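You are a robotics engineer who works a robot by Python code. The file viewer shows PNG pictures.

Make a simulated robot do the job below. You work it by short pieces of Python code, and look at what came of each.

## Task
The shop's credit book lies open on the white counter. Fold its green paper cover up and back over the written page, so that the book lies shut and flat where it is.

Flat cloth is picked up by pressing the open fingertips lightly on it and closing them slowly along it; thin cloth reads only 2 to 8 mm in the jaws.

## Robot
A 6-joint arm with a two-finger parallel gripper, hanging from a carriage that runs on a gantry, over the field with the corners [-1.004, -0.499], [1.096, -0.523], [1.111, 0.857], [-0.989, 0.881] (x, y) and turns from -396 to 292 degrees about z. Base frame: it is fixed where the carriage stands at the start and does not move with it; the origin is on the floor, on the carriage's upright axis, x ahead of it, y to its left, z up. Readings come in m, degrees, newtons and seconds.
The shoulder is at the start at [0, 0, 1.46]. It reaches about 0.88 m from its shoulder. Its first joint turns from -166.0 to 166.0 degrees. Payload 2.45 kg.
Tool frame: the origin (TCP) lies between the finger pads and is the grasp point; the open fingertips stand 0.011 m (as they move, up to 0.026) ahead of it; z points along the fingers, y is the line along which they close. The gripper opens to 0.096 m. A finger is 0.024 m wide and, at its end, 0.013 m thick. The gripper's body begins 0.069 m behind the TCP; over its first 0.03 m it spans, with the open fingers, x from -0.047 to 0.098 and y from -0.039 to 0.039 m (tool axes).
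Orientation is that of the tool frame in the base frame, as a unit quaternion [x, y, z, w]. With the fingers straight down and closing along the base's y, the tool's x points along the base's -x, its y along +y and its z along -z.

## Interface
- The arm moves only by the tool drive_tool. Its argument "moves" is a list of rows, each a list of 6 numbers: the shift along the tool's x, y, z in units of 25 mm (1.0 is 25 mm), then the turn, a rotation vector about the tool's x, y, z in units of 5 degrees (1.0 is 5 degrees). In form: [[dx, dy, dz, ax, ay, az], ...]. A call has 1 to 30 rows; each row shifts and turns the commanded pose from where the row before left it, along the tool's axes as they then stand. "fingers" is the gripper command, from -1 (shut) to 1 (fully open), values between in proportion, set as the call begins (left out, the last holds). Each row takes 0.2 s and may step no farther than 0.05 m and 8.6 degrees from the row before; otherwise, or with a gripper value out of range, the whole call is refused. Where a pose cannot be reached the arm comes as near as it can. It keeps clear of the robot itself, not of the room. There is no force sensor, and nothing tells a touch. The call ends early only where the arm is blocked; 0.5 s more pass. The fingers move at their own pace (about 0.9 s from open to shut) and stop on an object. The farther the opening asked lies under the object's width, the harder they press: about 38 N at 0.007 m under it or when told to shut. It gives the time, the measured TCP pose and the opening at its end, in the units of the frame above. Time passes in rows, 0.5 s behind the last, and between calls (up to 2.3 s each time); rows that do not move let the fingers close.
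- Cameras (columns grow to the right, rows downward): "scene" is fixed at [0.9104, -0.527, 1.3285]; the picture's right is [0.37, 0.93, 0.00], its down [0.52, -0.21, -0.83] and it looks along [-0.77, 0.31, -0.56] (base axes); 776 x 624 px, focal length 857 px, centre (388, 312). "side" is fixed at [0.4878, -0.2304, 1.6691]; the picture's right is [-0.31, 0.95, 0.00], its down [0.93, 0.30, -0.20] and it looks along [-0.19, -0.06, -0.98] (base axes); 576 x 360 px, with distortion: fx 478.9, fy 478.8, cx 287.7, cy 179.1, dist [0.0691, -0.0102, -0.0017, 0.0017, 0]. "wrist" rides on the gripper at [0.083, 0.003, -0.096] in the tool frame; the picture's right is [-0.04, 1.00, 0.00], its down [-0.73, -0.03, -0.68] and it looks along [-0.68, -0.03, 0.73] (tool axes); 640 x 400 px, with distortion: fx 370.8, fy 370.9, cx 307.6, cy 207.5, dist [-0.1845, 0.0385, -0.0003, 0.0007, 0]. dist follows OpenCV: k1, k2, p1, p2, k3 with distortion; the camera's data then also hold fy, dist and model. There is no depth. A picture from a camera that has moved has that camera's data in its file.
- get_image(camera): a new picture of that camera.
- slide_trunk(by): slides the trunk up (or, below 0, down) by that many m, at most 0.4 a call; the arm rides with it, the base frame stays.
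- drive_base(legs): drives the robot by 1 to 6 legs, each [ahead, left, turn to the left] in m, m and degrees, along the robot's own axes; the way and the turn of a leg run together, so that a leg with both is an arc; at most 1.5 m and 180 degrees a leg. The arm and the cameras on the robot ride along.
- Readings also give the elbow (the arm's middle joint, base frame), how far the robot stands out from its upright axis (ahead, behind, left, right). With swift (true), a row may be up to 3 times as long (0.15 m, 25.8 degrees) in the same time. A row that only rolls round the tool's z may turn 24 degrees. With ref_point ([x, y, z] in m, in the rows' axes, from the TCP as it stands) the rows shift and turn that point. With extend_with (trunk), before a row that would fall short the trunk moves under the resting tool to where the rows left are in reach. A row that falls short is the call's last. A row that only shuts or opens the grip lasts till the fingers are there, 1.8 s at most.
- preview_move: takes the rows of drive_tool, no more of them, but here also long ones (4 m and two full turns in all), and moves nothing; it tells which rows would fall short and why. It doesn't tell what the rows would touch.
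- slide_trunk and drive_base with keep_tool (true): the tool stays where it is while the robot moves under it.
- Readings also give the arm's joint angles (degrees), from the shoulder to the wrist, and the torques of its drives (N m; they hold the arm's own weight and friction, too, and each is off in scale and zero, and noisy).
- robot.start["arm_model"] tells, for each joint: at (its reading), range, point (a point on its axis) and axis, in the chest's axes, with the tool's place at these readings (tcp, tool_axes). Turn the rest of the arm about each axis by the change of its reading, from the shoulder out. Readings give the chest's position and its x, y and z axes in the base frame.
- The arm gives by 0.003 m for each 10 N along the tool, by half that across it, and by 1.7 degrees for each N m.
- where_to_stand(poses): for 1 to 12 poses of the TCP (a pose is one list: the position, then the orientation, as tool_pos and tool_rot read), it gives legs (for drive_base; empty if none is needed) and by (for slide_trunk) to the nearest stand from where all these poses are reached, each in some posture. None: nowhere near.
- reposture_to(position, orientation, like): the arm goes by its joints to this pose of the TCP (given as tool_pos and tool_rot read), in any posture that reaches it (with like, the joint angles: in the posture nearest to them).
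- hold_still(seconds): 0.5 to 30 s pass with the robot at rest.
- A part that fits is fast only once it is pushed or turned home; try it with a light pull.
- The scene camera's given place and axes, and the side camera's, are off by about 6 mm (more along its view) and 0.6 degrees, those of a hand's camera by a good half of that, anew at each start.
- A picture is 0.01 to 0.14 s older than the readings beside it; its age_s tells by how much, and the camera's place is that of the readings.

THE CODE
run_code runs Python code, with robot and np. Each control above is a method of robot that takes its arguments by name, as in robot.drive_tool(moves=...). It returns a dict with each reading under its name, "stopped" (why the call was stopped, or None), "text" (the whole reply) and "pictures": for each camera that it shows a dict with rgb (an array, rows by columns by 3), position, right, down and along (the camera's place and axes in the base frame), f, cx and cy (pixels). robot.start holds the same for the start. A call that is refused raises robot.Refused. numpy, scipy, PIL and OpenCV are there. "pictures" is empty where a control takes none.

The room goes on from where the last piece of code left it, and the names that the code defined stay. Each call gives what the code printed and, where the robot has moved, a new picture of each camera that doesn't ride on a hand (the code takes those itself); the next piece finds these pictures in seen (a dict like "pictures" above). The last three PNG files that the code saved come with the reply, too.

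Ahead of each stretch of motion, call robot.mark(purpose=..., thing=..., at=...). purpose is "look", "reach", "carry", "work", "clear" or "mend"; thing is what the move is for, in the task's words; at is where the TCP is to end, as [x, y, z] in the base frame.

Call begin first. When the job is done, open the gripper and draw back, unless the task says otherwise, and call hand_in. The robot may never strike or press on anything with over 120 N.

Request:
begin()

```text
The code runs in /workdir/runs/start0.
clock: 0.0
tool_pos: [0.3939, -0.2328, 1.0165]
tool_rot: [0.0, 1.0, -0.001, 0.0]
width: 0.0961
joint angles: [30.5, 21.9, 0.0, 92.5, 0.0, -114.4, -30.5]
joint torques: [-0.53, 13.53, -0.72, 9.64, -0.22, -0.01, -0.01]
elbow: [0.1429, -0.0855, 1.1458]
trunk travel left (down, up): [-0.493, 0.109]
robot x, y, heading: [-0.0002, -0.001, 0.2]
stands out: [0.447, 0.094, 0.094, 0.302]
chest position: [-0.0, -0.0008, 1.4595]
chest axes: [[1.0, 0.0, 0.0], [0.0, 1.0, 0.0], [0.0, 0.0, 1.0]]
at 0 s; pictures: scene, side
```

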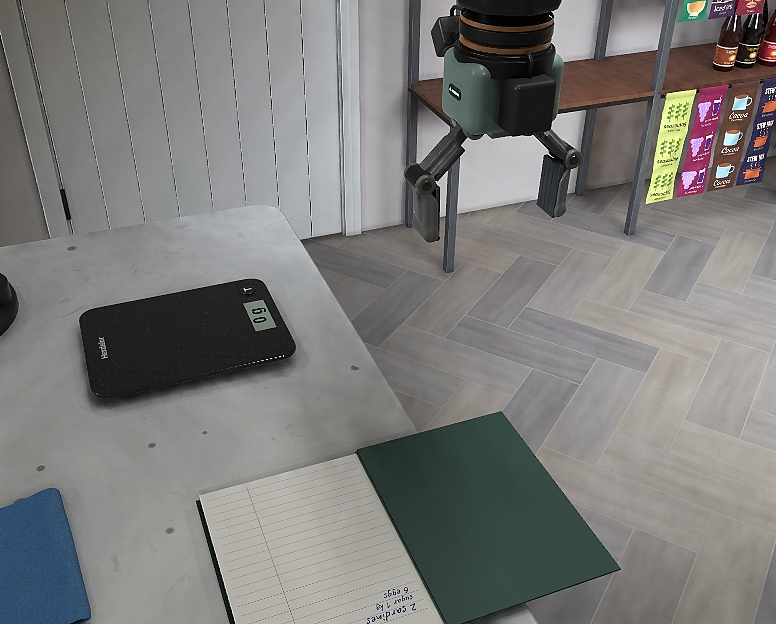

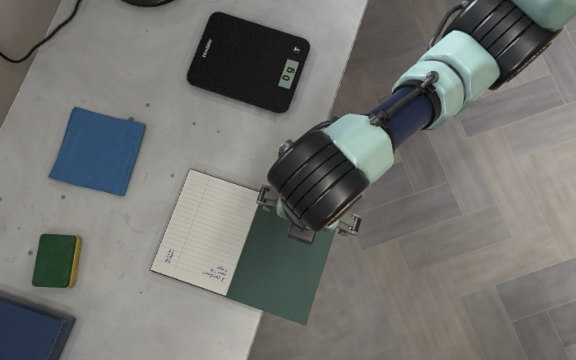

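```python
import numpy as np, cv2
from PIL import Image
s=robot.start
for k,v in s.items():
    if k!='pictures': print(k, v)
for c,p in s['pictures'].items():
    print(c,{k:(v if k!='rgb' else v.shape) for k,v in p.items()})
w=robot.get_image(camera='wrist')
print(w.keys())
p=w['pictures']['wrist']
print({k:(v if k!='rgb' else v.shape) for k,v in p.items()})
Image.fromarray(p['rgb']).resize((1280,800),Image.LANCZOS).save('wrist0.png')
Image.fromarray(s['pictures']['side']['rgb']).resize((1728,1080),Image.LANCZOS).save('side0.png')
Image.fromarray(s['pictures']['scene']['rgb']).resize((1552,1248),Image.LANCZOS).save('scene0.png')
```

```text
stopped None
text clock: 0.0
tool_pos: [0.3939, -0.2328, 1.0165]
tool_rot: [0.0, 1.0, -0.001, 0.0]
width: 0.0961
joint angles: [30.5, 21.9, 0.0, 92.5, 0.0, -114.4, -30.5]
joint torques: [-0.53, 13.53, -0.72, 9.64, -0.22, -0.01, -0.01]
elbow: [0.1429, -0.0855, 1.1458]
trunk travel left (down, up): [-0.493, 0.109]
robot x, y, heading: [-0.0002, -0.001, 0.2]
stands out: [0.447, 0.094, 0.094, 0.302]
chest position: [-0.0, -0.0008, 1.4595]
chest axes: [[1.0, 0.0, 0.0], [0.0, 1.0, 0.0], [0.0, 0.0, 1.0]]
clock 0.0
tool_pos [0.3939, -0.2328, 1.0165]
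tool_rot [0.0, 1.0, -0.001, 0.0]
width 0.0961
joint angles [30.5, 21.9, 0.0, 92.5, 0.0, -114.4, -30.5]
joint torques [-0.53, 13.53, -0.72, 9.64, -0.22, -0.01, -0.01]
elbow [0.1429, -0.0855, 1.1458]
trunk travel left (down, up) [-0.493, 0.109]
robot x, y, heading [-0.0002, -0.001, 0.2]
stands out [0.447, 0.094, 0.094, 0.302]
chest position [-0.0, -0.0008, 1.4595]
chest axes [[1.0, 0.0, 0.0], [0.0, 1.0, 0.0], [0.0, 0.0, 1.0]]
arm_model {'at': [30.52, 21.88, 0.0, 92.5, 0.0, -114.37, -30.51], 'range': [[-164.0, 164.0], [-66.0, 124.0], [0.0, 0.0], [2.0, 147.0], [-164.0, 164.0], [-115.0, 55.0], [-172.0, 172.0]], 'point': [[0.0, 0.0, 0.1009], [0.0, 0.0, 0.0], [0.0341, -0.0201, -0.0985], [0.1428, -0.0842, -0.3149], [0.2321, -0.1368, -0.308], [0.3943, -0.2324, -0.2226], [0.3943, -0.2324, -0.2926]], 'axis': [[0.0, 0.0, -1.0], [-0.5078, -0.8615, 0.0], [0.0, 0.0, 0.0], [-0.5078, -0.8615, 0.0], [0.7847, -0.4626, 0.4128], [-0.5079, -0.8614, 0.0001], [0.0, -0.0001, -1.0]], 'slides': [False, False, False, False, False, False, False], 'tcp': [0.3943, -0.2325, -0.4442], 'tool_axes': [[-1.0, 0.0001, 0.0], [0.0001, 1.0, -0.0001], [0.0, -0.0001, -1.0]]}
scene {'position': array([ 0.9104, -0.527 ,  1.3285]), 'right': array([0.3694, 0.9293, 0.    ]), 'down': array([ 0.5221, -0.2076, -0.8272]), 'along': array([-0.7687,  0.3056, -0.5619]), 'f': 857.2, 'cx': 388.0, 'cy': 312.0, 'age_s': 0.037, 'rgb': (624, 776, 3)}
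wrist {'position': array([ 0.3109, -0.229 ,  1.111 ]), 'right': array([ 3.920e-02,  9.992e-01, -3.000e-04]), 'down': array([ 0.7334, -0.0285,  0.6793]), 'along': array([ 0.6787, -0.0269, -0.7338]), 'f': 370.8, 'cx': 307.6, 'cy': 207.5, 'fy': 370.9, 'dist': array([-0.1845,  0.0385, -0.0003,  0.0007,  0.    ]), 'model': 'radial', 'age_s': 0.02, 'rgb': (400, 640, 3)}
side {'position': array([ 0.4878, -0.2304,  1.6691]), 'right': array([-0.3072,  0.9516,  0.    ]), 'down': array([ 0.9325,  0.301 , -0.1996]), 'along': array([-0.19  , -0.0613, -0.9799]), 'f': 478.9, 'cx': 287.7, 'cy': 179.1, 'fy': 478.8, 'dist': array([ 0.0691, -0.0102, -0.0017,  0.0017,  0.    ]), 'model': 'radial', 'age_s': 0.044, 'rgb': (360, 576, 3)}
dict_keys(['stopped', 'text', 'taken', 'pictures'])
{'position': array([ 0.3109, -0.229 ,  1.111 ]), 'right': array([ 3.920e-02,  9.992e-01, -3.000e-04]), 'down': array([ 0.7334, -0.0285,  0.6793]), 'along': array([ 0.6787, -0.0269, -0.7338]), 'f': 370.8, 'cx': 307.6, 'cy': 207.5, 'fy': 370.9, 'dist': array([-0.1845,  0.0385, -0.0003,  0.0007,  0.    ]), 'model': 'radial', 'age_s': 0.02, 'rgb': (400, 640, 3)}
at 0 s; pictures: wrist0.png, side0.png, scene0.png
```

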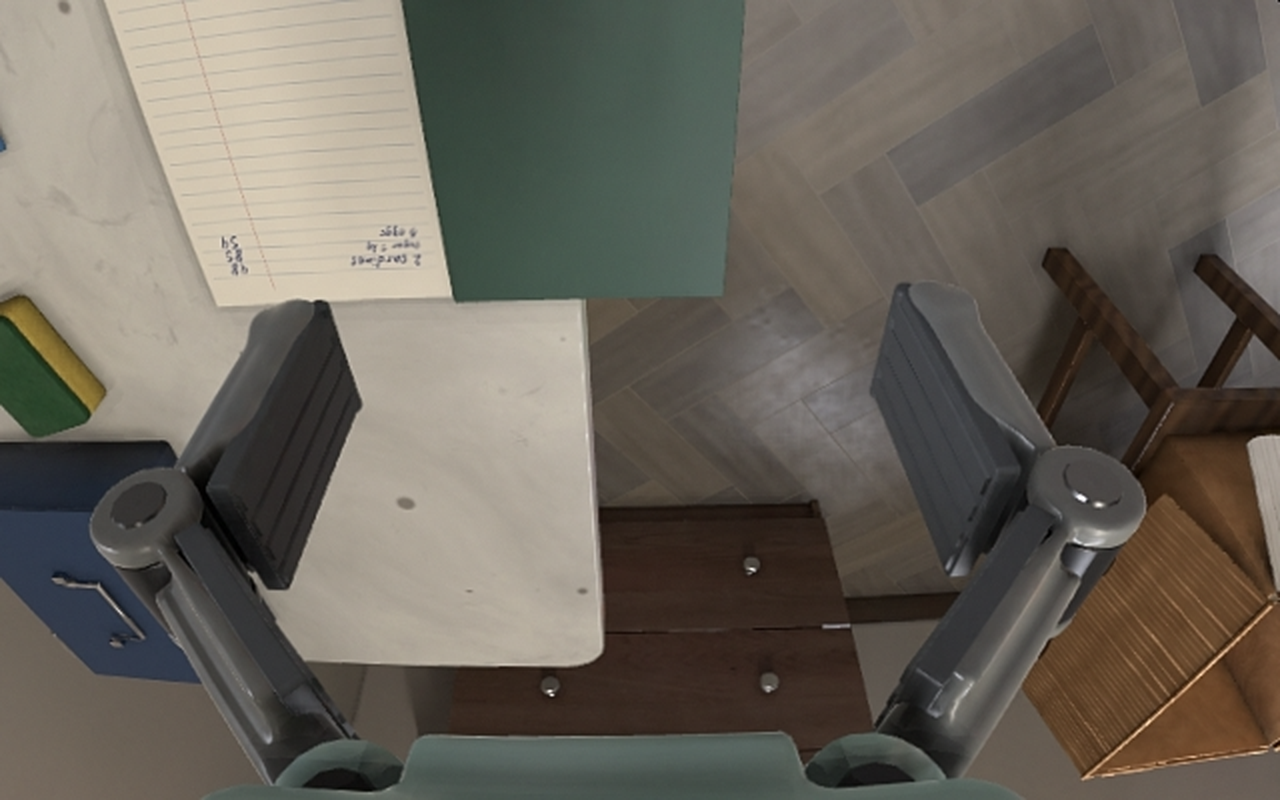

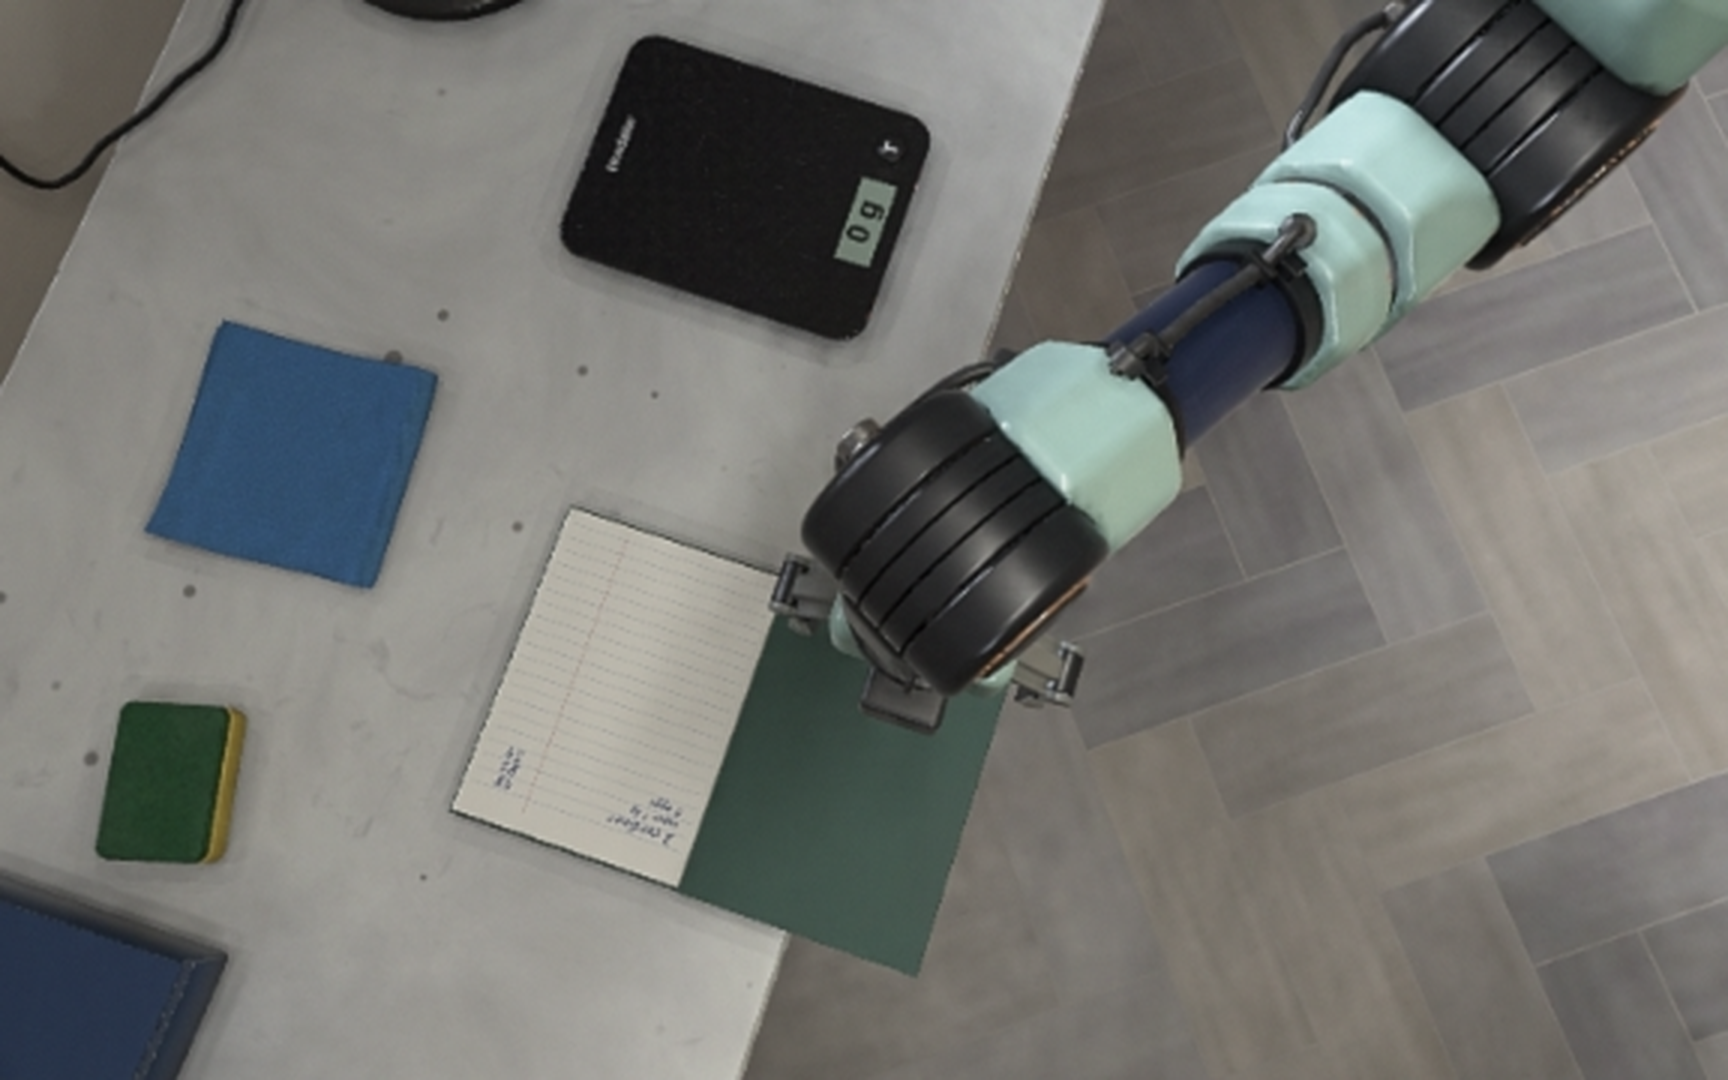

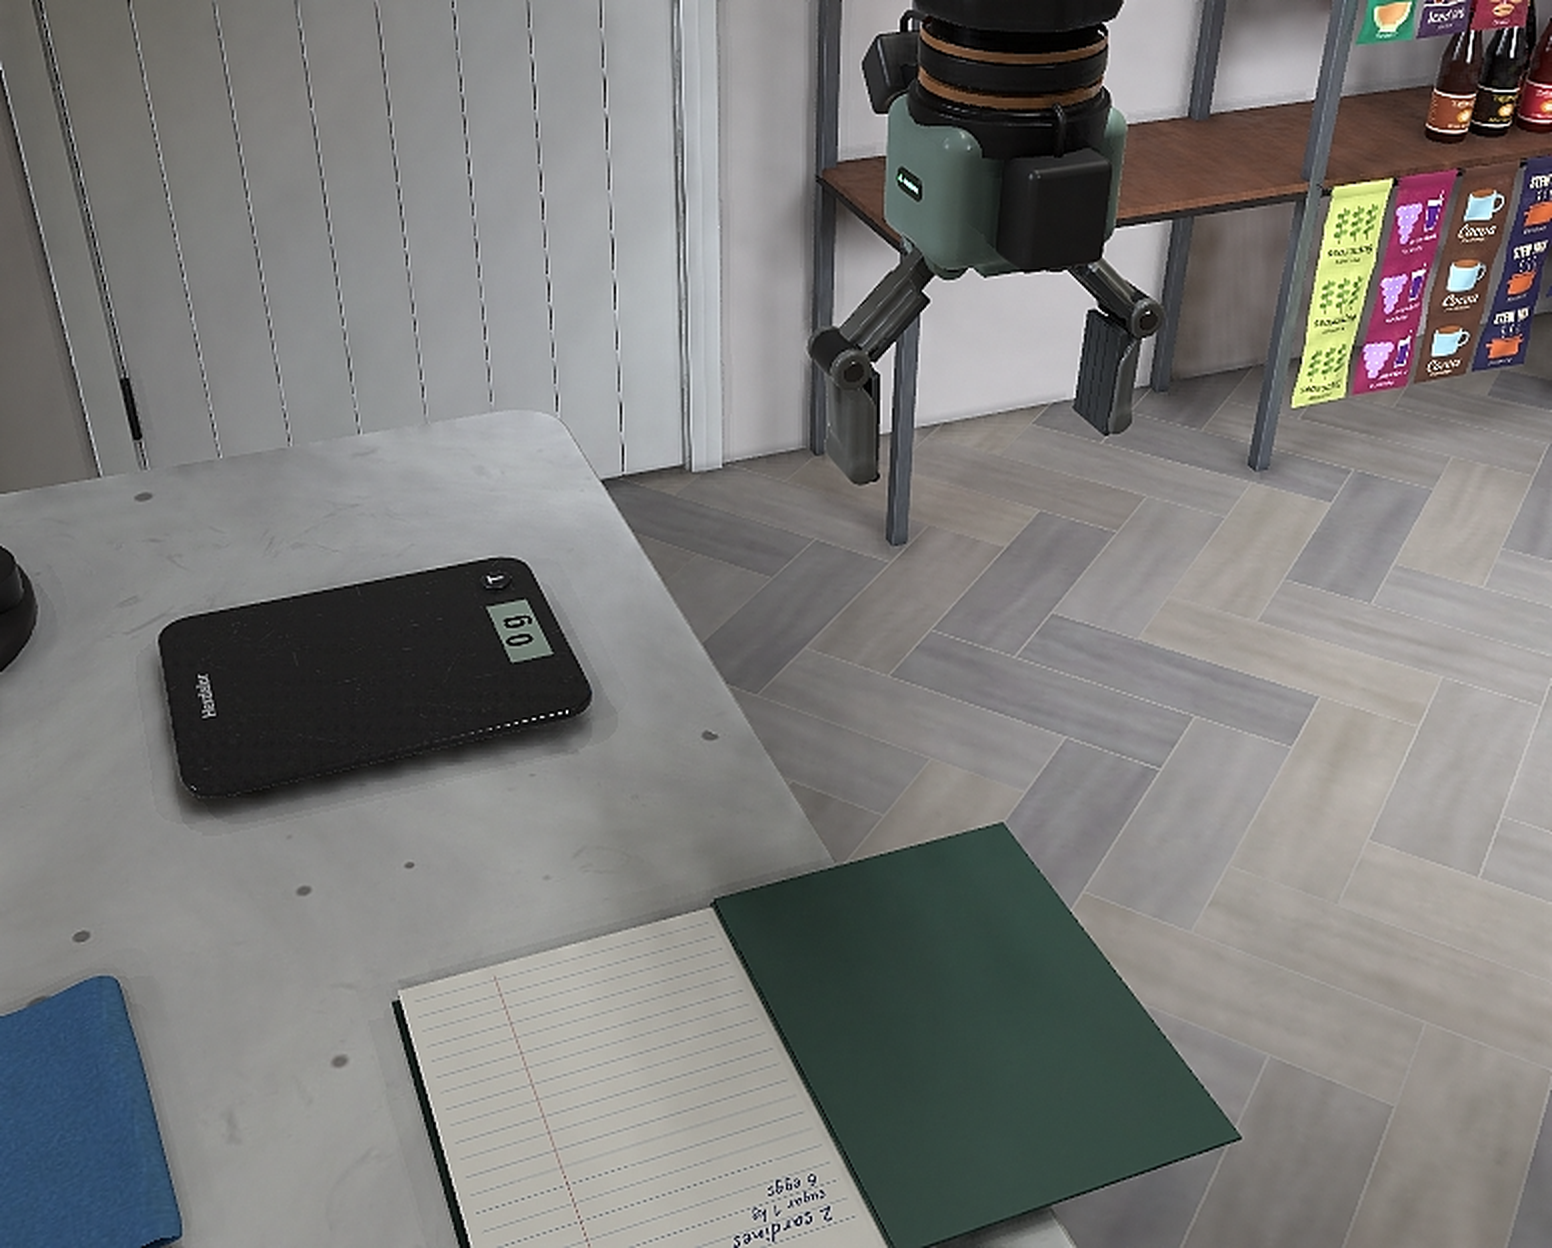

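```python
P0=dict(robot.start['pictures'])
def ray(p,u,v):
    fy=p.get('fy',p['f'])
    K=np.array([[p['f'],0,p['cx']],[0,fy,p['cy']],[0,0,1.]])
    d=np.array(p.get('dist',np.zeros(5)),float)
    n=cv2.undistortPointsIter(np.array([[[u,v]]],float),K,d,None,None,(cv2.TERM_CRITERIA_COUNT|cv2.TERM_CRITERIA_EPS,100,1e-9))[0,0]
    r=n[0]*np.array(p['right'])+n[1]*np.array(p['down'])+np.array(p['along'])
    return np.array(p['position'],float), r/np.linalg.norm(r)
def proj(p,X):
    X=np.atleast_2d(X)-np.array(p['position'])
    c=np.stack([X@np.array(p['right']),X@np.array(p['down']),X@np.array(p['along'])],1)
    fy=p.get('fy',p['f'])
    K=np.array([[p['f'],0,p['cx']],[0,fy,p['cy']],[0,0,1.]])
    d=np.array(p.get('dist',np.zeros(5)),float)
    return cv2.projectPoints(c,np.zeros(3),np.zeros(3),K,d)[0][:,0]
def tri(obs):
    A=np.zeros((3,3));b=np.zeros(3);R=[]
    for p,u,v in obs:
        o,r=ray(p,u,v);M=np.eye(3)-np.outer(r,r);A+=M;b+=M@o;R.append((o,M))
    X=np.linalg.solve(A,b)
    return X,[round(float(np.linalg.norm(M@(X-o))),4) for o,M in R]
def onz(p,u,v,z):
    o,r=ray(p,u,v);return o+r*(z-o[2])/r[2]
def crop(p,u,v,h=20,s=12):
    im=Image.fromarray(p['rgb']).crop((int(u-h),int(v-h),int(u+h),int(v+h))).resize((2*h*s,2*h*s),Image.BICUBIC)
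    return im
sc,sd,wr=P0['scene'],P0['side'],P0['wrist']
f2=lambda u,v:((u+.5)/2-.5,(v+.5)/2-.5)
f3=lambda u,v:((u+.5)/3-.5,(v+.5)/3-.5)
print('cover free hi x',tri([(sc,*f2(1241,1138)),(sd,*f3(917,976)),(wr,*f2(723,295))]))
print(' sc-sd',tri([(sc,*f2(1241,1138)),(sd,*f3(917,976))]))
print(' sc-wr',tri([(sc,*f2(1241,1138)),(wr,*f2(723,295))]))
print(' sd-wr',tri([(sd,*f3(917,976)),(wr,*f2(723,295))]))
print('spine hi x',tri([(sd,*f3(680,886)),(wr,*f2(454,301))]))
print('page hi x',tri([(sd,*f3(453,810)),(wr,*f2(217,306))]))
print('page lo x',tri([(sd,*f3(571,508)),(sc,*f2(399,991))]))
print('spots',tri([(sd,*f3(517,526)),(sc,*f2(339,1061))]),tri([(sd,*f3(582,370)),(sc,*f2(304,890))]),tri([(sd,*f3(654,394)),(sc,*f2(409,865))]),tri([(sd,*f3(442,315)),(sc,*f2(81,936))]))
Image.fromarray(sc['rgb']).crop((170,390,650,624)).resize((1920,936),Image.BICUBIC).save('a.png')
Image.fromarray(wr['rgb']).crop((40,0,400,200)).resize((1800,1000),Image.BICUBIC).save('b.png')
```

```text
cover free hi x (array([ 0.55260961, -0.17595855,  0.75558771]), [0.0043, 0.0072, 0.0037])
 sc-sd (array([ 0.5558711 , -0.17784539,  0.76408018]), [0.0047, 0.0047])
 sc-wr (array([ 0.54810456, -0.17693739,  0.75586212]), [0.0002, 0.0002])
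 sd-wr (array([ 0.56105247, -0.17330977,  0.73619615]), [0.0009, 0.0009])
spine hi x (array([ 0.55371484, -0.33230768,  0.74473386]), [0.0029, 0.0029])
page hi x (array([ 0.55120534, -0.48574168,  0.74167675]), [0.0052, 0.0052])
page lo x (array([ 0.34895691, -0.47868923,  0.76305639]), [0.0058, 0.0058])
spots (array([ 0.36960255, -0.51048451,  0.75248381]), [0.0056, 0.0056]) (array([ 0.25689242, -0.50711493,  0.75362164]), [0.0062, 0.0062]) (array([ 0.2575427 , -0.45614995,  0.7533683 ]), [0.0062, 0.0062]) (array([ 0.2500294 , -0.6090646 ,  0.75345521]), [0.0064, 0.0064])
at 0 s; pictures: a.png, b.png
```

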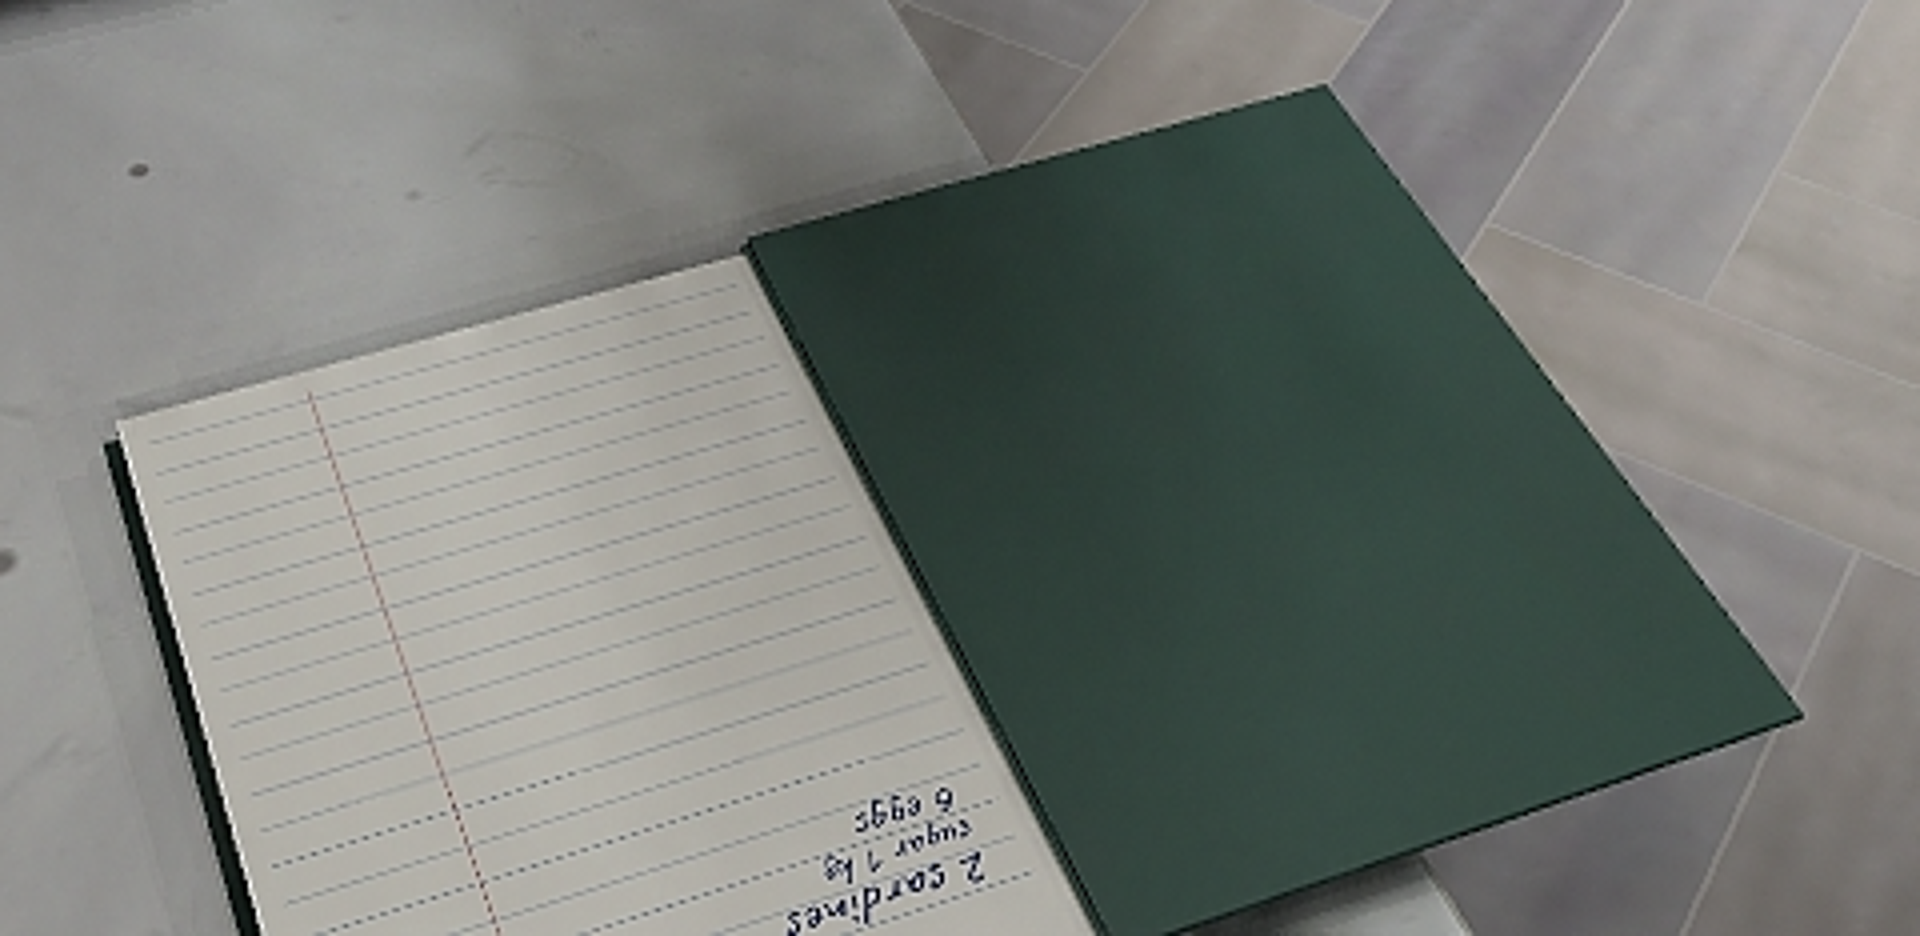

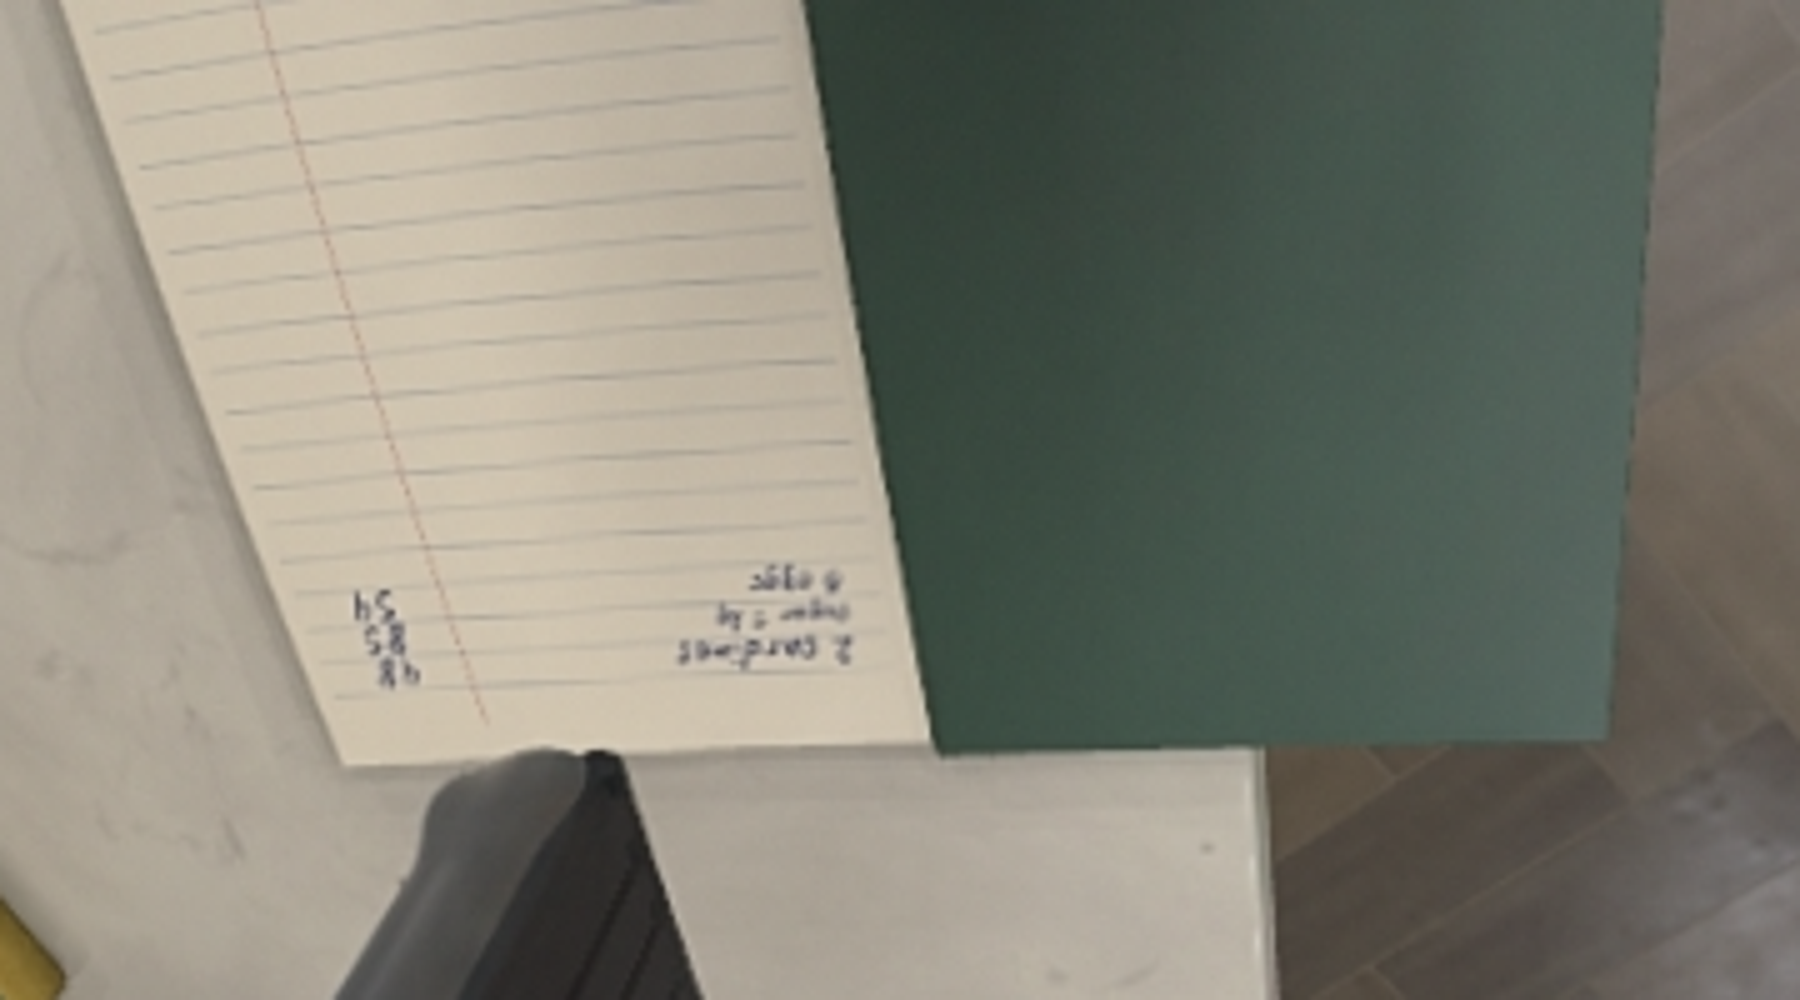

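```python
from scipy.spatial.transform import Rotation as Rot
from scipy.optimize import least_squares
def edge(p,a,b,n=25,h=4,trim=0.08):
    # sub-pixel edge points between pixel a and b
    img=cv2.GaussianBlur(p['rgb'].astype(np.float32),(0,0),0.7)
    a=np.array(a,float);b=np.array(b,float);t=(b-a)/np.linalg.norm(b-a);nn=np.array([-t[1],t[0]])
    out=[]
    from scipy.ndimage import map_coordinates as mc
    ss=np.arange(-h,h+.01,.1)
    for f in np.linspace(trim,1-trim,n):
        c=a+(b-a)*f
        prof=np.zeros((len(ss),3))
        for dt in(-1.5,-.5,.5,1.5):
            q=c+dt*t+ss[:,None]*nn
            prof+=np.stack([mc(img[...,k],[q[:,1],q[:,0]],order=3,mode='nearest',prefilter=False) for k in range(3)],1)
        g=np.linalg.norm(np.gradient(prof,axis=0),axis=1)
        out.append(c+ss[np.argmax(g)]*nn)
    return np.array(out)
E={}
E['sc_free']=(sc,edge(sc,f2(1003,823),f2(1241,1138)))
E['sc_lo']=(sc,edge(sc,f2(716,900),f2(1003,823)))
E['sc_hi']=(sc,edge(sc,f2(1241,1138),f2(930,1245)))
E['sc_spine']=(sc,edge(sc,f2(712,907),f2(888,1245),h=3))
E['sc_ctr']=(sc,edge(sc,f2(610,495),f2(830,858)))
E['sd_free']=(sd,edge(sd,f3(917,976),f3(1003,705),h=3))
E['sd_hi']=(sd,edge(sd,f3(680,886),f3(917,976),h=3))
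E['sd_spine']=(sd,edge(sd,f3(680,886),f3(772,625),h=3))
E['sd_ctr']=(sd,np.vstack([edge(sd,f3(1103,5),f3(988,345),h=3,n=12),edge(sd,f3(787,940),f3(743,1075),h=3,n=12)]))
E['wr_free']=(wr,edge(wr,f2(723,295),f2(745,2)))
E['wr_hi']=(wr,edge(wr,f2(454,301),f2(723,295)))
E['wr_spine']=(wr,edge(wr,f2(454,301),f2(402,2)))
E['wr_ctr']=(wr,edge(wr,f2(587,305),f2(603,630)))
for z in (0.745,0.755,0.765):
    print('z',z)
    for k,(p,pts) in E.items():
        X=np.array([onz(p,u,v,z) for u,v in pts])
        if k.endswith(('lo','hi')):
            c=np.polyfit(X[:,1]+0.25,X[:,0],1);print('  ',k,'x@y=-.25 %.4f ang %.2f'%(c[1],-np.degrees(np.arctan(c[0]))),'rms %.4f'%np.std(X[:,0]-np.polyval(c,X[:,1]+.25)))
        else:
            c=np.polyfit(X[:,0]-.45,X[:,1],1);print('  ',k,'y@x=.45 %.4f ang %.2f'%(c[1],np.degrees(np.arctan(c[0]))),'rms %.4f'%np.std(X[:,1]-np.polyval(c,X[:,0]-.45)))
Image.fromarray(sc['rgb']).crop((390,0,610,260)).resize((1100,1300),Image.BICUBIC).save('a.png')
```

```text
z 0.745
   sc_free y@x=.45 -0.1689 ang -0.39 rms 0.0000
   sc_lo x@y=-.25 0.3234 ang -0.51 rms 0.0000
   sc_hi x@y=-.25 0.5407 ang -1.29 rms 0.0004
   sc_spine y@x=.45 -0.3301 ang -0.31 rms 0.0000
   sc_ctr y@x=.45 -0.2623 ang -0.50 rms 0.0001
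   sd_free y@x=.45 -0.1714 ang -0.80 rms 0.0002
   sd_hi x@y=-.25 0.5600 ang -0.79 rms 0.0002
   sd_spine y@x=.45 -0.3295 ang -0.89 rms 0.0001
   sd_ctr y@x=.45 -0.2547 ang -0.84 rms 0.0007
   wr_free y@x=.45 -0.1735 ang -1.61 rms 0.0004
   wr_hi x@y=-.25 0.5547 ang -0.66 rms 0.0002
   wr_spine y@x=.45 -0.3336 ang -1.00 rms 0.0001
   wr_ctr y@x=.45 -0.2551 ang -1.11 rms 0.0007
z 0.755
   sc_free y@x=.45 -0.1750 ang -0.39 rms 0.0000
   sc_lo x@y=-.25 0.3335 ang -0.51 rms 0.0000
   sc_hi x@y=-.25 0.5471 ang -1.29 rms 0.0004
   sc_spine y@x=.45 -0.3334 ang -0.31 rms 0.0000
   sc_ctr y@x=.45 -0.2668 ang -0.50 rms 0.0001
   sd_free y@x=.45 -0.1720 ang -0.80 rms 0.0002
   sd_hi x@y=-.25 0.5592 ang -0.79 rms 0.0002
   sd_spine y@x=.45 -0.3284 ang -0.89 rms 0.0001
   sd_ctr y@x=.45 -0.2544 ang -0.84 rms 0.0007
   wr_free y@x=.45 -0.1751 ang -1.61 rms 0.0004
   wr_hi x@y=-.25 0.5481 ang -0.66 rms 0.0002
   wr_spine y@x=.45 -0.3309 ang -1.00 rms 0.0001
   wr_ctr y@x=.45 -0.2544 ang -1.11 rms 0.0007
z 0.765
   sc_free y@x=.45 -0.1811 ang -0.39 rms 0.0000
   sc_lo x@y=-.25 0.3436 ang -0.51 rms 0.0000
   sc_hi x@y=-.25 0.5536 ang -1.29 rms 0.0004
   sc_spine y@x=.45 -0.3368 ang -0.31 rms 0.0000
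   sc_ctr y@x=.45 -0.2712 ang -0.50 rms 0.0001
   sd_free y@x=.45 -0.1727 ang -0.80 rms 0.0002
   sd_hi x@y=-.25 0.5585 ang -0.79 rms 0.0002
   sd_spine y@x=.45 -0.3273 ang -0.89 rms 0.0001
   sd_ctr y@x=.45 -0.2542 ang -0.84 rms 0.0007
   wr_free y@x=.45 -0.1767 ang -1.61 rms 0.0004
   wr_hi x@y=-.25 0.5414 ang -0.66 rms 0.0002
   wr_spine y@x=.45 -0.3281 ang -1.00 rms 0.0001
   wr_ctr y@x=.45 -0.2538 ang -1.11 rms 0.0007
at 0 s; pictures: a.png
```

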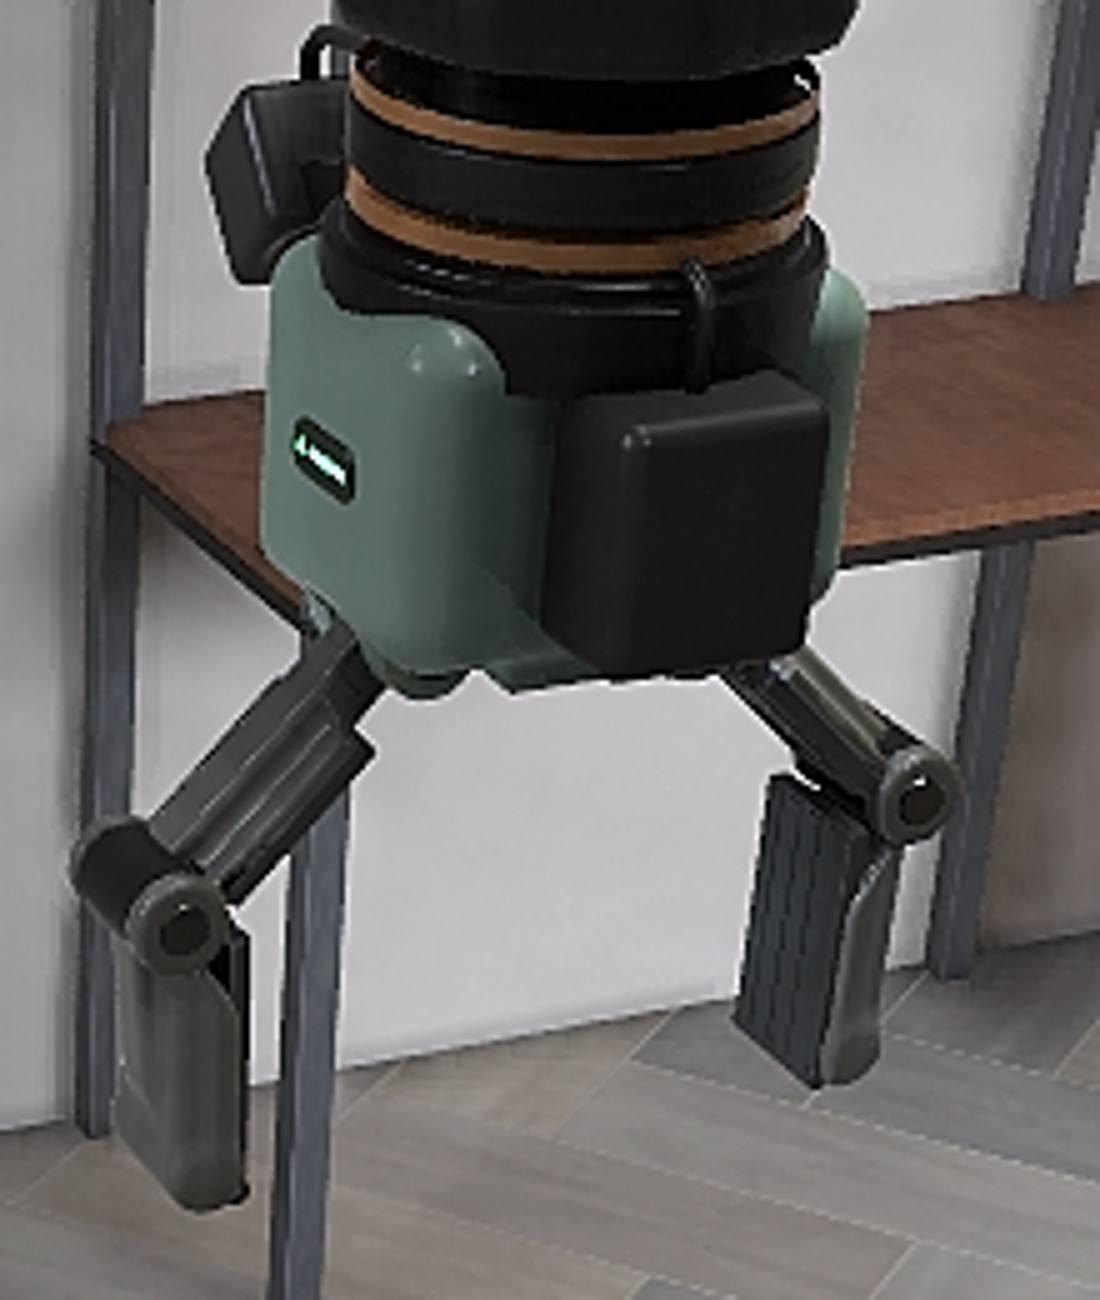

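```python
am=robot.start['arm_model']
AT=np.array(am['at']);RNG=np.array(am['range']);PT=np.array(am['point']);AX=np.array(am['axis'])
J=[0,1,3,4,5,6]
TCP0=np.array(am['tcp']);R0=Rot.from_matrix(np.array(am['tool_axes']).T).as_matrix()
def fk(q,full=False):
    R=np.eye(3);t=np.zeros(3);pts=[]
    for i,j in enumerate(J):
        a=AX[j]/np.linalg.norm(AX[j])
        pts.append(R@PT[j]+t)
        Rj=Rot.from_rotvec(a*np.radians(q[i]-AT[j])).as_matrix()
        t=R@(PT[j]-Rj@PT[j])+t;R=R@Rj
    if full:return R@TCP0+t,R@R0,pts
    return R@TCP0+t,R@R0
lo=RNG[J,0];hi=RNG[J,1]
def ik(p,R,q0,chest,bounded=True):
    def f(q):
        pp,RR=fk(q)
        return np.r_[(pp+chest-p),0.2*Rot.from_matrix(RR@R.T).as_rotvec()]
    if bounded:
        r=least_squares(f,np.clip(q0,lo+1e-3,hi-1e-3),bounds=(lo,hi),x_scale=50,max_nfev=40)
    else: r=least_squares(f,q0,x_scale=50,max_nfev=40)
    return r.x,np.linalg.norm(r.fun)
q0=AT[J]
H=np.array([0.44,-0.331,0.755])
Rdown=np.diag([-1.,1,-1])
def pose(phi,r=0.15,x=0.44,psi=None,beta=0):
    # phi: cover angle from open; psi: hand angle; beta: lean of the fingers toward +x within the cover plane
    if psi is None: psi=phi
    p=np.array([x,H[1]+r*np.cos(np.radians(phi)),H[2]+r*np.sin(np.radians(phi))])
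    R=Rot.from_euler('x',psi-90,degrees=True).as_matrix()@Rot.from_euler('y',-beta,degrees=True).as_matrix()@Rdown
    return p,R
print(pose(0),pose(90,beta=30))
def run(chest,poses,qs):
    q=qs.copy();out=[];worst=0
    for p,R in poses:
        q,e=ik(p,R,q,chest);out.append(q);worst=max(worst,e)
    return np.array(out),worst
np.set_printoptions(precision=3,suppress=True,linewidth=160)
for chest,beta,x in [((0,0,1.15),0,.40),((0,0,1.1),30,.40),((0,0,1.15),40,.38),((0,-.2,1.2),30,.40),((0.1,-.3,1.2),0,.44),((0.1,-.3,1.25),30,.42)]:
    chest=np.array(chest)
    a,e1=run(chest,[pose(f,x=x,beta=beta) for f in range(90,-1,-15)],q0)
    b,e2=run(chest,[pose(f,x=x,beta=beta) for f in range(90,166,15)],q0)
    print(chest,beta,x,round(e1,4),round(e2,4));print(np.round(np.vstack([a[::-1],b[1:]]))[::1])
```

```text
(array([ 0.44 , -0.181,  0.755]), array([[-1.00000000e+00,  0.00000000e+00,  0.00000000e+00],
       [ 0.00000000e+00,  2.22044605e-16, -1.00000000e+00],
       [ 0.00000000e+00, -1.00000000e+00, -2.22044605e-16]])) (array([ 0.44 , -0.331,  0.905]), array([[-0.8660254,  0.       ,  0.5      ],
       [ 0.       ,  1.       ,  0.       ],
       [-0.5      ,  0.       , -0.8660254]]))
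[0.   0.   1.15] 0 0.4 0.0868 0.1386
[[  -6.   11.   76.  -90.  -96.    3.]
 [  -4.   10.   95.  -76.  -98.  -14.]
 [   1.   14.  107.  -63. -104.  -28.]
 [  10.   21.  113.  -50. -114.  -39.]
 [  19.   25.  114.  -36. -115.  -43.]
 [  29.   29.  109.  -20. -115.  -43.]
 [  40.   38.   95.   -0. -115.  -40.]
 [  47.   79.   15.   11. -115.  -45.]
 [  52.   77.   14.   20. -115.  -48.]
 [  57.   75.   13.   27. -114.  -49.]
 [  60.   71.   13.   35. -114.  -48.]
 [  63.   67.   13.   43. -114.  -44.]]
[0.  0.  1.1] 30 0.4 0.0359 0.0722
[[  -2.   -9.  107.  -85.  -62.  -10.]
 [   0.   -6.  122.  -63.  -69.  -27.]
 [   7.    1.  132.  -44.  -82.  -40.]
 [  17.   12.  136.  -26.  -99.  -46.]
 [  29.   23.  133.   -9. -115.  -44.]
 [  40.   28.  125.   11. -115.  -36.]
 [  50.   35.  112.   29. -115.  -29.]
 [  57.   42.   94.   43. -115.  -25.]
 [  61.   51.   70.   51. -115.  -25.]
 [  63.   65.   35.   53. -115.  -34.]
 [  66.   70.   13.   57. -108.  -38.]
 [  68.   65.   13.   64. -107.  -32.]]
[0.   0.   1.15] 40 0.38 0.0 0.0604
[[   3.  -16.  105.  -92.  -47.    2.]
 [   5.  -16.  120.  -62.  -50.  -19.]
 [  13.  -12.  132.  -35.  -61.  -37.]
 [  24.   -3.  138.  -14.  -79.  -45.]
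 [  36.    8.  136.    4.  -96.  -45.]
 [  46.   19.  129.   20. -108.  -39.]
 [  54.   28.  116.   35. -113.  -32.]
 [  60.   35.   99.   46. -114.  -28.]
 [  64.   42.   78.   54. -113.  -27.]
 [  67.   52.   49.   59. -110.  -32.]
 [  69.   64.   13.   61. -103.  -43.]
 [  71.   60.   13.   67. -101.  -35.]]
[ 0.  -0.2  1.2] 30 0.4 0.0073 0.0108
[[ -36.    5.   74.  -89.  -96.   11.]
 [ -35.    1.   95.  -77.  -95.    2.]
 [ -30.    0.  112.  -65.  -96.   -5.]
 [ -21.    1.  125.  -50.  -99.  -12.]
 [  -8.    4.  134.  -31. -105.  -18.]
 [   8.    9.  137.   -9. -113.  -19.]
 [  24.   12.  133.   14. -115.  -15.]
 [  37.   16.  124.   33. -115.  -12.]
 [  46.   20.  109.   48. -115.  -11.]
 [  52.   25.   91.   59. -115.  -12.]
 [  56.   30.   69.   66. -114.  -17.]
 [  58.   41.   34.   69. -112.  -30.]]
[ 0.1 -0.3  1.2] 0 0.44 0.1011 0.1039
[[ -45.   46.    2.  -57. -115.   52.]
 [ -44.   13.   79.  -73. -115.   10.]
 [ -41.    9.   98.  -67. -115.    3.]
 [ -35.    6.  114.  -57. -115.   -2.]
 [ -26.    2.  128.  -43. -115.   -4.]
 [ -13.   -1.  138.  -23. -115.   -5.]
 [   5.   -1.  141.   -0. -115.   -5.]
 [  22.    1.  136.   23. -115.   -5.]
 [  35.    5.  124.   43. -115.   -4.]
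 [  43.   10.  108.   56. -115.   -6.]
 [  47.   15.   89.   65. -115.  -10.]
 [  49.   23.   63.   69. -115.  -20.]]
[ 0.1  -0.3   1.25] 30 0.42 0.0001 0.0057
[[ -56.   12.   53.  -79. -114.   26.]
 [ -55.    5.   82.  -74. -113.   17.]
 [ -52.   -1.  103.  -67. -111.   12.]
 [ -45.   -5.  121.  -57. -110.    8.]
 [ -34.   -8.  135.  -42. -109.    5.]
 [ -15.  -10.  145.  -21. -107.   -0.]
 [   8.   -9.  147.    4. -108.   -6.]
 [  30.   -6.  141.   28. -112.   -9.]
 [  44.   -1.  129.   46. -114.  -11.]
 [  52.    3.  113.   58. -115.  -13.]
 [  57.    7.   94.   67. -115.  -16.]
 [  60.   13.   70.   72. -115.  -22.]]
at 0 s; pictures: none, as the robot has not moved
```

```python
def evalu(chest,beta,x,r=0.15,phis=(0,30,60,75,90,105,120,135,145,155)):
    chest=np.array(chest,float)
    q=np.array([0,-10,105,-90,-50,0.]);out=[];elb=[]
    for f in phis:
        p,R=pose(f,r=r,x=x,beta=beta)
        q,e=ik(p,R,q,chest,bounded=False)
        if e>1e-3: out.append(np.full(6,np.nan));elb.append(np.full(3,np.nan));continue
        out.append(q);elb.append(fk(q,True)[2][2]+chest)
    return np.array(out),np.array(elb)
import itertools,time
t=time.time()
res=[]
for cx,cy in [(0,0),(0,-.1),(0,-.2),(.1,-.2),(.1,-.3),(.15,-.3)]:
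  for cz in (1.15,1.2,1.25,1.3):
    for beta in (30,40,50):
        Q,el=evalu((cx,cy,cz),beta,0.365)
        ok=~np.isnan(Q[:,0])
        if not ok[0]: continue
        res.append((cx,cy,cz,beta,int(ok.sum()),round(np.nanmin(Q[:,4])),round(np.nanmax(Q[:,2])),round(np.nanmin(Q[:,2])),round(np.nanmin(el[:,2]),3)))
for r_ in res:
    if r_[5]>-114 and r_[6]<146: print(r_)
print(time.time()-t)
```

```text
(0, 0, 1.15, 50, 9, -107, 139, 39, np.float64(0.797))
(0, 0, 1.2, 40, 8, -110, 134, 43, np.float64(0.846))
(0, 0, 1.2, 50, 8, -103, 133, 54, np.float64(0.844))
(0, 0, 1.25, 30, 7, -111, 127, 64, np.float64(0.895))
(0, 0, 1.25, 40, 8, -105, 128, 26, np.float64(0.894))
(0, 0, 1.25, 50, 8, -99, 127, 42, np.float64(0.894))
(0, 0, 1.3, 30, 7, -105, 121, 56, np.float64(0.944))
(0, 0, 1.3, 40, 7, -99, 121, 62, np.float64(0.944))
(0, 0, 1.3, 50, 7, -94, 120, 66, np.float64(0.945))
(0, -0.1, 1.2, 40, 10, -113, 142, 38, np.float64(0.844))
(0, -0.1, 1.2, 50, 10, -105, 142, 53, np.float64(0.844))
(0, -0.1, 1.25, 40, 9, -108, 136, 52, np.float64(0.894))
(0, -0.1, 1.25, 50, 10, -101, 135, 35, np.float64(0.895))
(0, -0.1, 1.3, 30, 8, -109, 127, 56, np.float64(0.945))
(0, -0.1, 1.3, 40, 9, -103, 128, 34, np.float64(0.944))
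(0, -0.1, 1.3, 50, 9, -97, 127, 46, np.float64(0.944))
(0, -0.2, 1.25, 40, 10, -107, 141, 64, np.float64(0.894))
(0, -0.2, 1.25, 50, 10, -100, 141, 72, np.float64(0.894))
(0, -0.2, 1.3, 30, 10, -110, 132, 37, np.float64(0.944))
(0, -0.2, 1.3, 40, 10, -103, 134, 50, np.float64(0.945))
(0, -0.2, 1.3, 50, 10, -97, 133, 58, np.float64(0.944))
(0.1, -0.2, 1.3, 50, 10, -110, 142, 68, np.float64(0.944))
(0.1, -0.3, 1.3, 50, 10, -107, 145, 58, np.float64(0.944))
12.832763671875
at 0 s; pictures: none, as the robot has not moved
```

```python
p_now=np.array(robot.start['tool_pos'])
q=q0.copy()
for cy in np.linspace(0,-.2,5):
    q,e=ik(p_now-[0,0,.001],Rdown,q,np.array([0,cy,1.4595]),bounded=False);print(cy,np.round(q,1),e)
for chest in [(0,-.2,1.28),(0,-.2,1.26),(0,-.22,1.28)]:
  for beta in (35,40):
    Q,el=evalu(chest,beta,0.37,phis=(0,30,60,90,120,140,150,160));print(chest,beta);print(np.round(np.c_[Q,el*100]))
for n,(u,v) in dict(scale1=(650,35),scale2=(930,125),scale3=(855,340),scale4=(560,245),round=(440,18),sponge=(230,710),box=(225,955),cloth=(437,372)).items():
    print(n,onz(sd,*f3(u,v),0.765))
chest=np.array([0,-.2,1.28])
Q,el=evalu(chest,40,0.37,phis=range(0,161,20))
for nm,p in (('a',sc),('b',sd)):
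    k=2 if nm=='a' else 3
    im=cv2.resize(p['rgb'],None,fx=k,fy=k,interpolation=cv2.INTER_CUBIC)
    for q in Q:
        t_,R_,pts=fk(q,True)
        L=np.array([pts[1],pts[2],pts[4],t_])+chest
        uv=((proj(p,L)+.5)*k).astype(int)
        cv2.polylines(im,[uv.reshape(-1,1,2)],False,(255,0,0),2)
    Image.fromarray(im).save(nm+'.png')
```

```text
0.0 [  30.6   21.9   92.6    0.  -114.4  -30.6] 4.0215014760772823e-07
-0.05 [  24.9   18.3   98.1    0.  -116.3  -24.9] 6.669231523400695e-10
-0.1 [  18.6   15.5  102.2    0.  -117.7  -18.6] 5.642079546265437e-10
-0.15000000000000002 [  11.9   13.5  105.1    0.  -118.5  -11.9] 4.486343535905934e-10
-0.2 [   4.8   12.4  106.6    0.  -119.    -4.7] 3.2237835423640056e-10
(0, -0.2, 1.28) 35
[[ -40.    4.   58.  -88.  -94.   28.    5.  -16.   93.]
 [ -33.   -9.  105.  -65.  -87.   10.   -1.  -21.   92.]
 [  -8.  -12.  131.  -29.  -84.   -8.   -4.  -21.   93.]
 [  28.   -3.  132.   16.  -97.  -22.    1.  -21.   92.]
 [  51.   10.  107.   47. -106.  -23.    6.  -27.   94.]
 [  58.   19.   80.   59. -108.  -26.    8.  -33.   96.]
 [  60.   25.   62.   63. -108.  -30.    9.  -36.   97.]
 [  61.   35.   33.   65. -106.  -40.   11.  -41.  101.]]
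(0, -0.2, 1.28) 40
[[ -40.    1.   62.  -90.  -90.   27.    3.  -17.   93.]
 [ -33.  -12.  106.  -66.  -81.   11.   -3.  -22.   93.]
 [  -7.  -15.  132.  -28.  -77.   -7.   -6.  -21.   93.]
 [  30.   -7.  133.   19.  -90.  -24.   -0.  -20.   92.]
 [  52.    7.  109.   49. -102.  -24.    5.  -26.   93.]
 [  59.   16.   83.   62. -104.  -26.    7.  -31.   95.]
 [  61.   22.   66.   66. -104.  -29.    8.  -34.   96.]
 [  62.   30.   42.   69. -104.  -36.   10.  -39.   99.]]
(0, -0.2, 1.26) 35
[[ -40.    2.   65.  -88.  -94.   23.    4.  -17.   91.]
 [ -33.   -9.  108.  -65.  -88.    7.   -1.  -21.   90.]
 [  -8.  -10.  134.  -29.  -88.  -10.   -3.  -20.   91.]
 [  28.   -1.  134.   16. -101.  -21.    3.  -21.   91.]
 [  51.   11.  110.   48. -109.  -20.    7.  -28.   92.]
 [  58.   19.   83.   60. -109.  -23.    8.  -33.   94.]
 [  60.   24.   67.   65. -109.  -26.    9.  -35.   95.]
 [  61.   32.   43.   67. -108.  -34.   11.  -39.   98.]]
(0, -0.2, 1.26) 40
[[ -40.   -1.   69.  -90.  -90.   23.    2.  -18.   91.]
 [ -33.  -12.  110.  -66.  -83.    8.   -3.  -22.   91.]
 [  -7.  -14.  135.  -28.  -80.   -9.   -5.  -21.   91.]
 [  30.   -5.  135.   19.  -94.  -22.    1.  -20.   90.]
 [  52.    8.  111.   50. -104.  -21.    5.  -27.   91.]
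 [  59.   16.   86.   63. -106.  -23.    7.  -32.   93.]
 [  61.   21.   70.   67. -106.  -25.    8.  -34.   94.]
 [  62.   28.   50.   70. -106.  -31.    9.  -38.   96.]]
(0, -0.22, 1.28) 35
[[ -42.    7.   54.  -87.  -96.   29.    6.  -17.   93.]
 [ -36.   -7.  103.  -66.  -90.   11.   -0.  -22.   92.]
 [ -13.  -11.  131.  -32.  -86.   -4.   -3.  -23.   93.]
 [  25.   -5.  134.   14.  -96.  -19.    1.  -22.   92.]
 [  49.    7.  110.   47. -105.  -21.    5.  -28.   93.]
 [  56.   16.   84.   60. -107.  -24.    7.  -33.   95.]
 [  59.   21.   67.   64. -107.  -28.    8.  -36.   96.]
 [  60.   30.   44.   67. -107.  -35.   10.  -40.   99.]]
(0, -0.22, 1.28) 40
[[ -43.    3.   59.  -89.  -92.   28.    4.  -18.   93.]
 [ -36.  -10.  105.  -67.  -85.   13.   -2.  -23.   92.]
 [ -12.  -15.  131.  -31.  -79.   -4.   -5.  -23.   93.]
 [  26.   -8.  134.   16.  -89.  -21.   -1.  -21.   92.]
 [  50.    5.  112.   49. -101.  -22.    4.  -27.   93.]
 [  57.   13.   87.   62. -103.  -24.    6.  -32.   94.]
 [  60.   18.   71.   67. -104.  -27.    7.  -35.   96.]
 [  61.   25.   50.   70. -104.  -33.    9.  -38.   98.]]
scale1 [ 0.023 -0.534  0.765]
scale2 [ 0.027 -0.332  0.765]
scale3 [ 0.187 -0.334  0.765]
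scale4 [ 0.185 -0.541  0.765]
round [ 0.057 -0.674  0.765]
sponge [ 0.537 -0.628  0.765]
box [ 0.672 -0.573  0.765]
cloth [ 0.293 -0.587  0.765]
at 0 s; pictures: a.png, b.png
```

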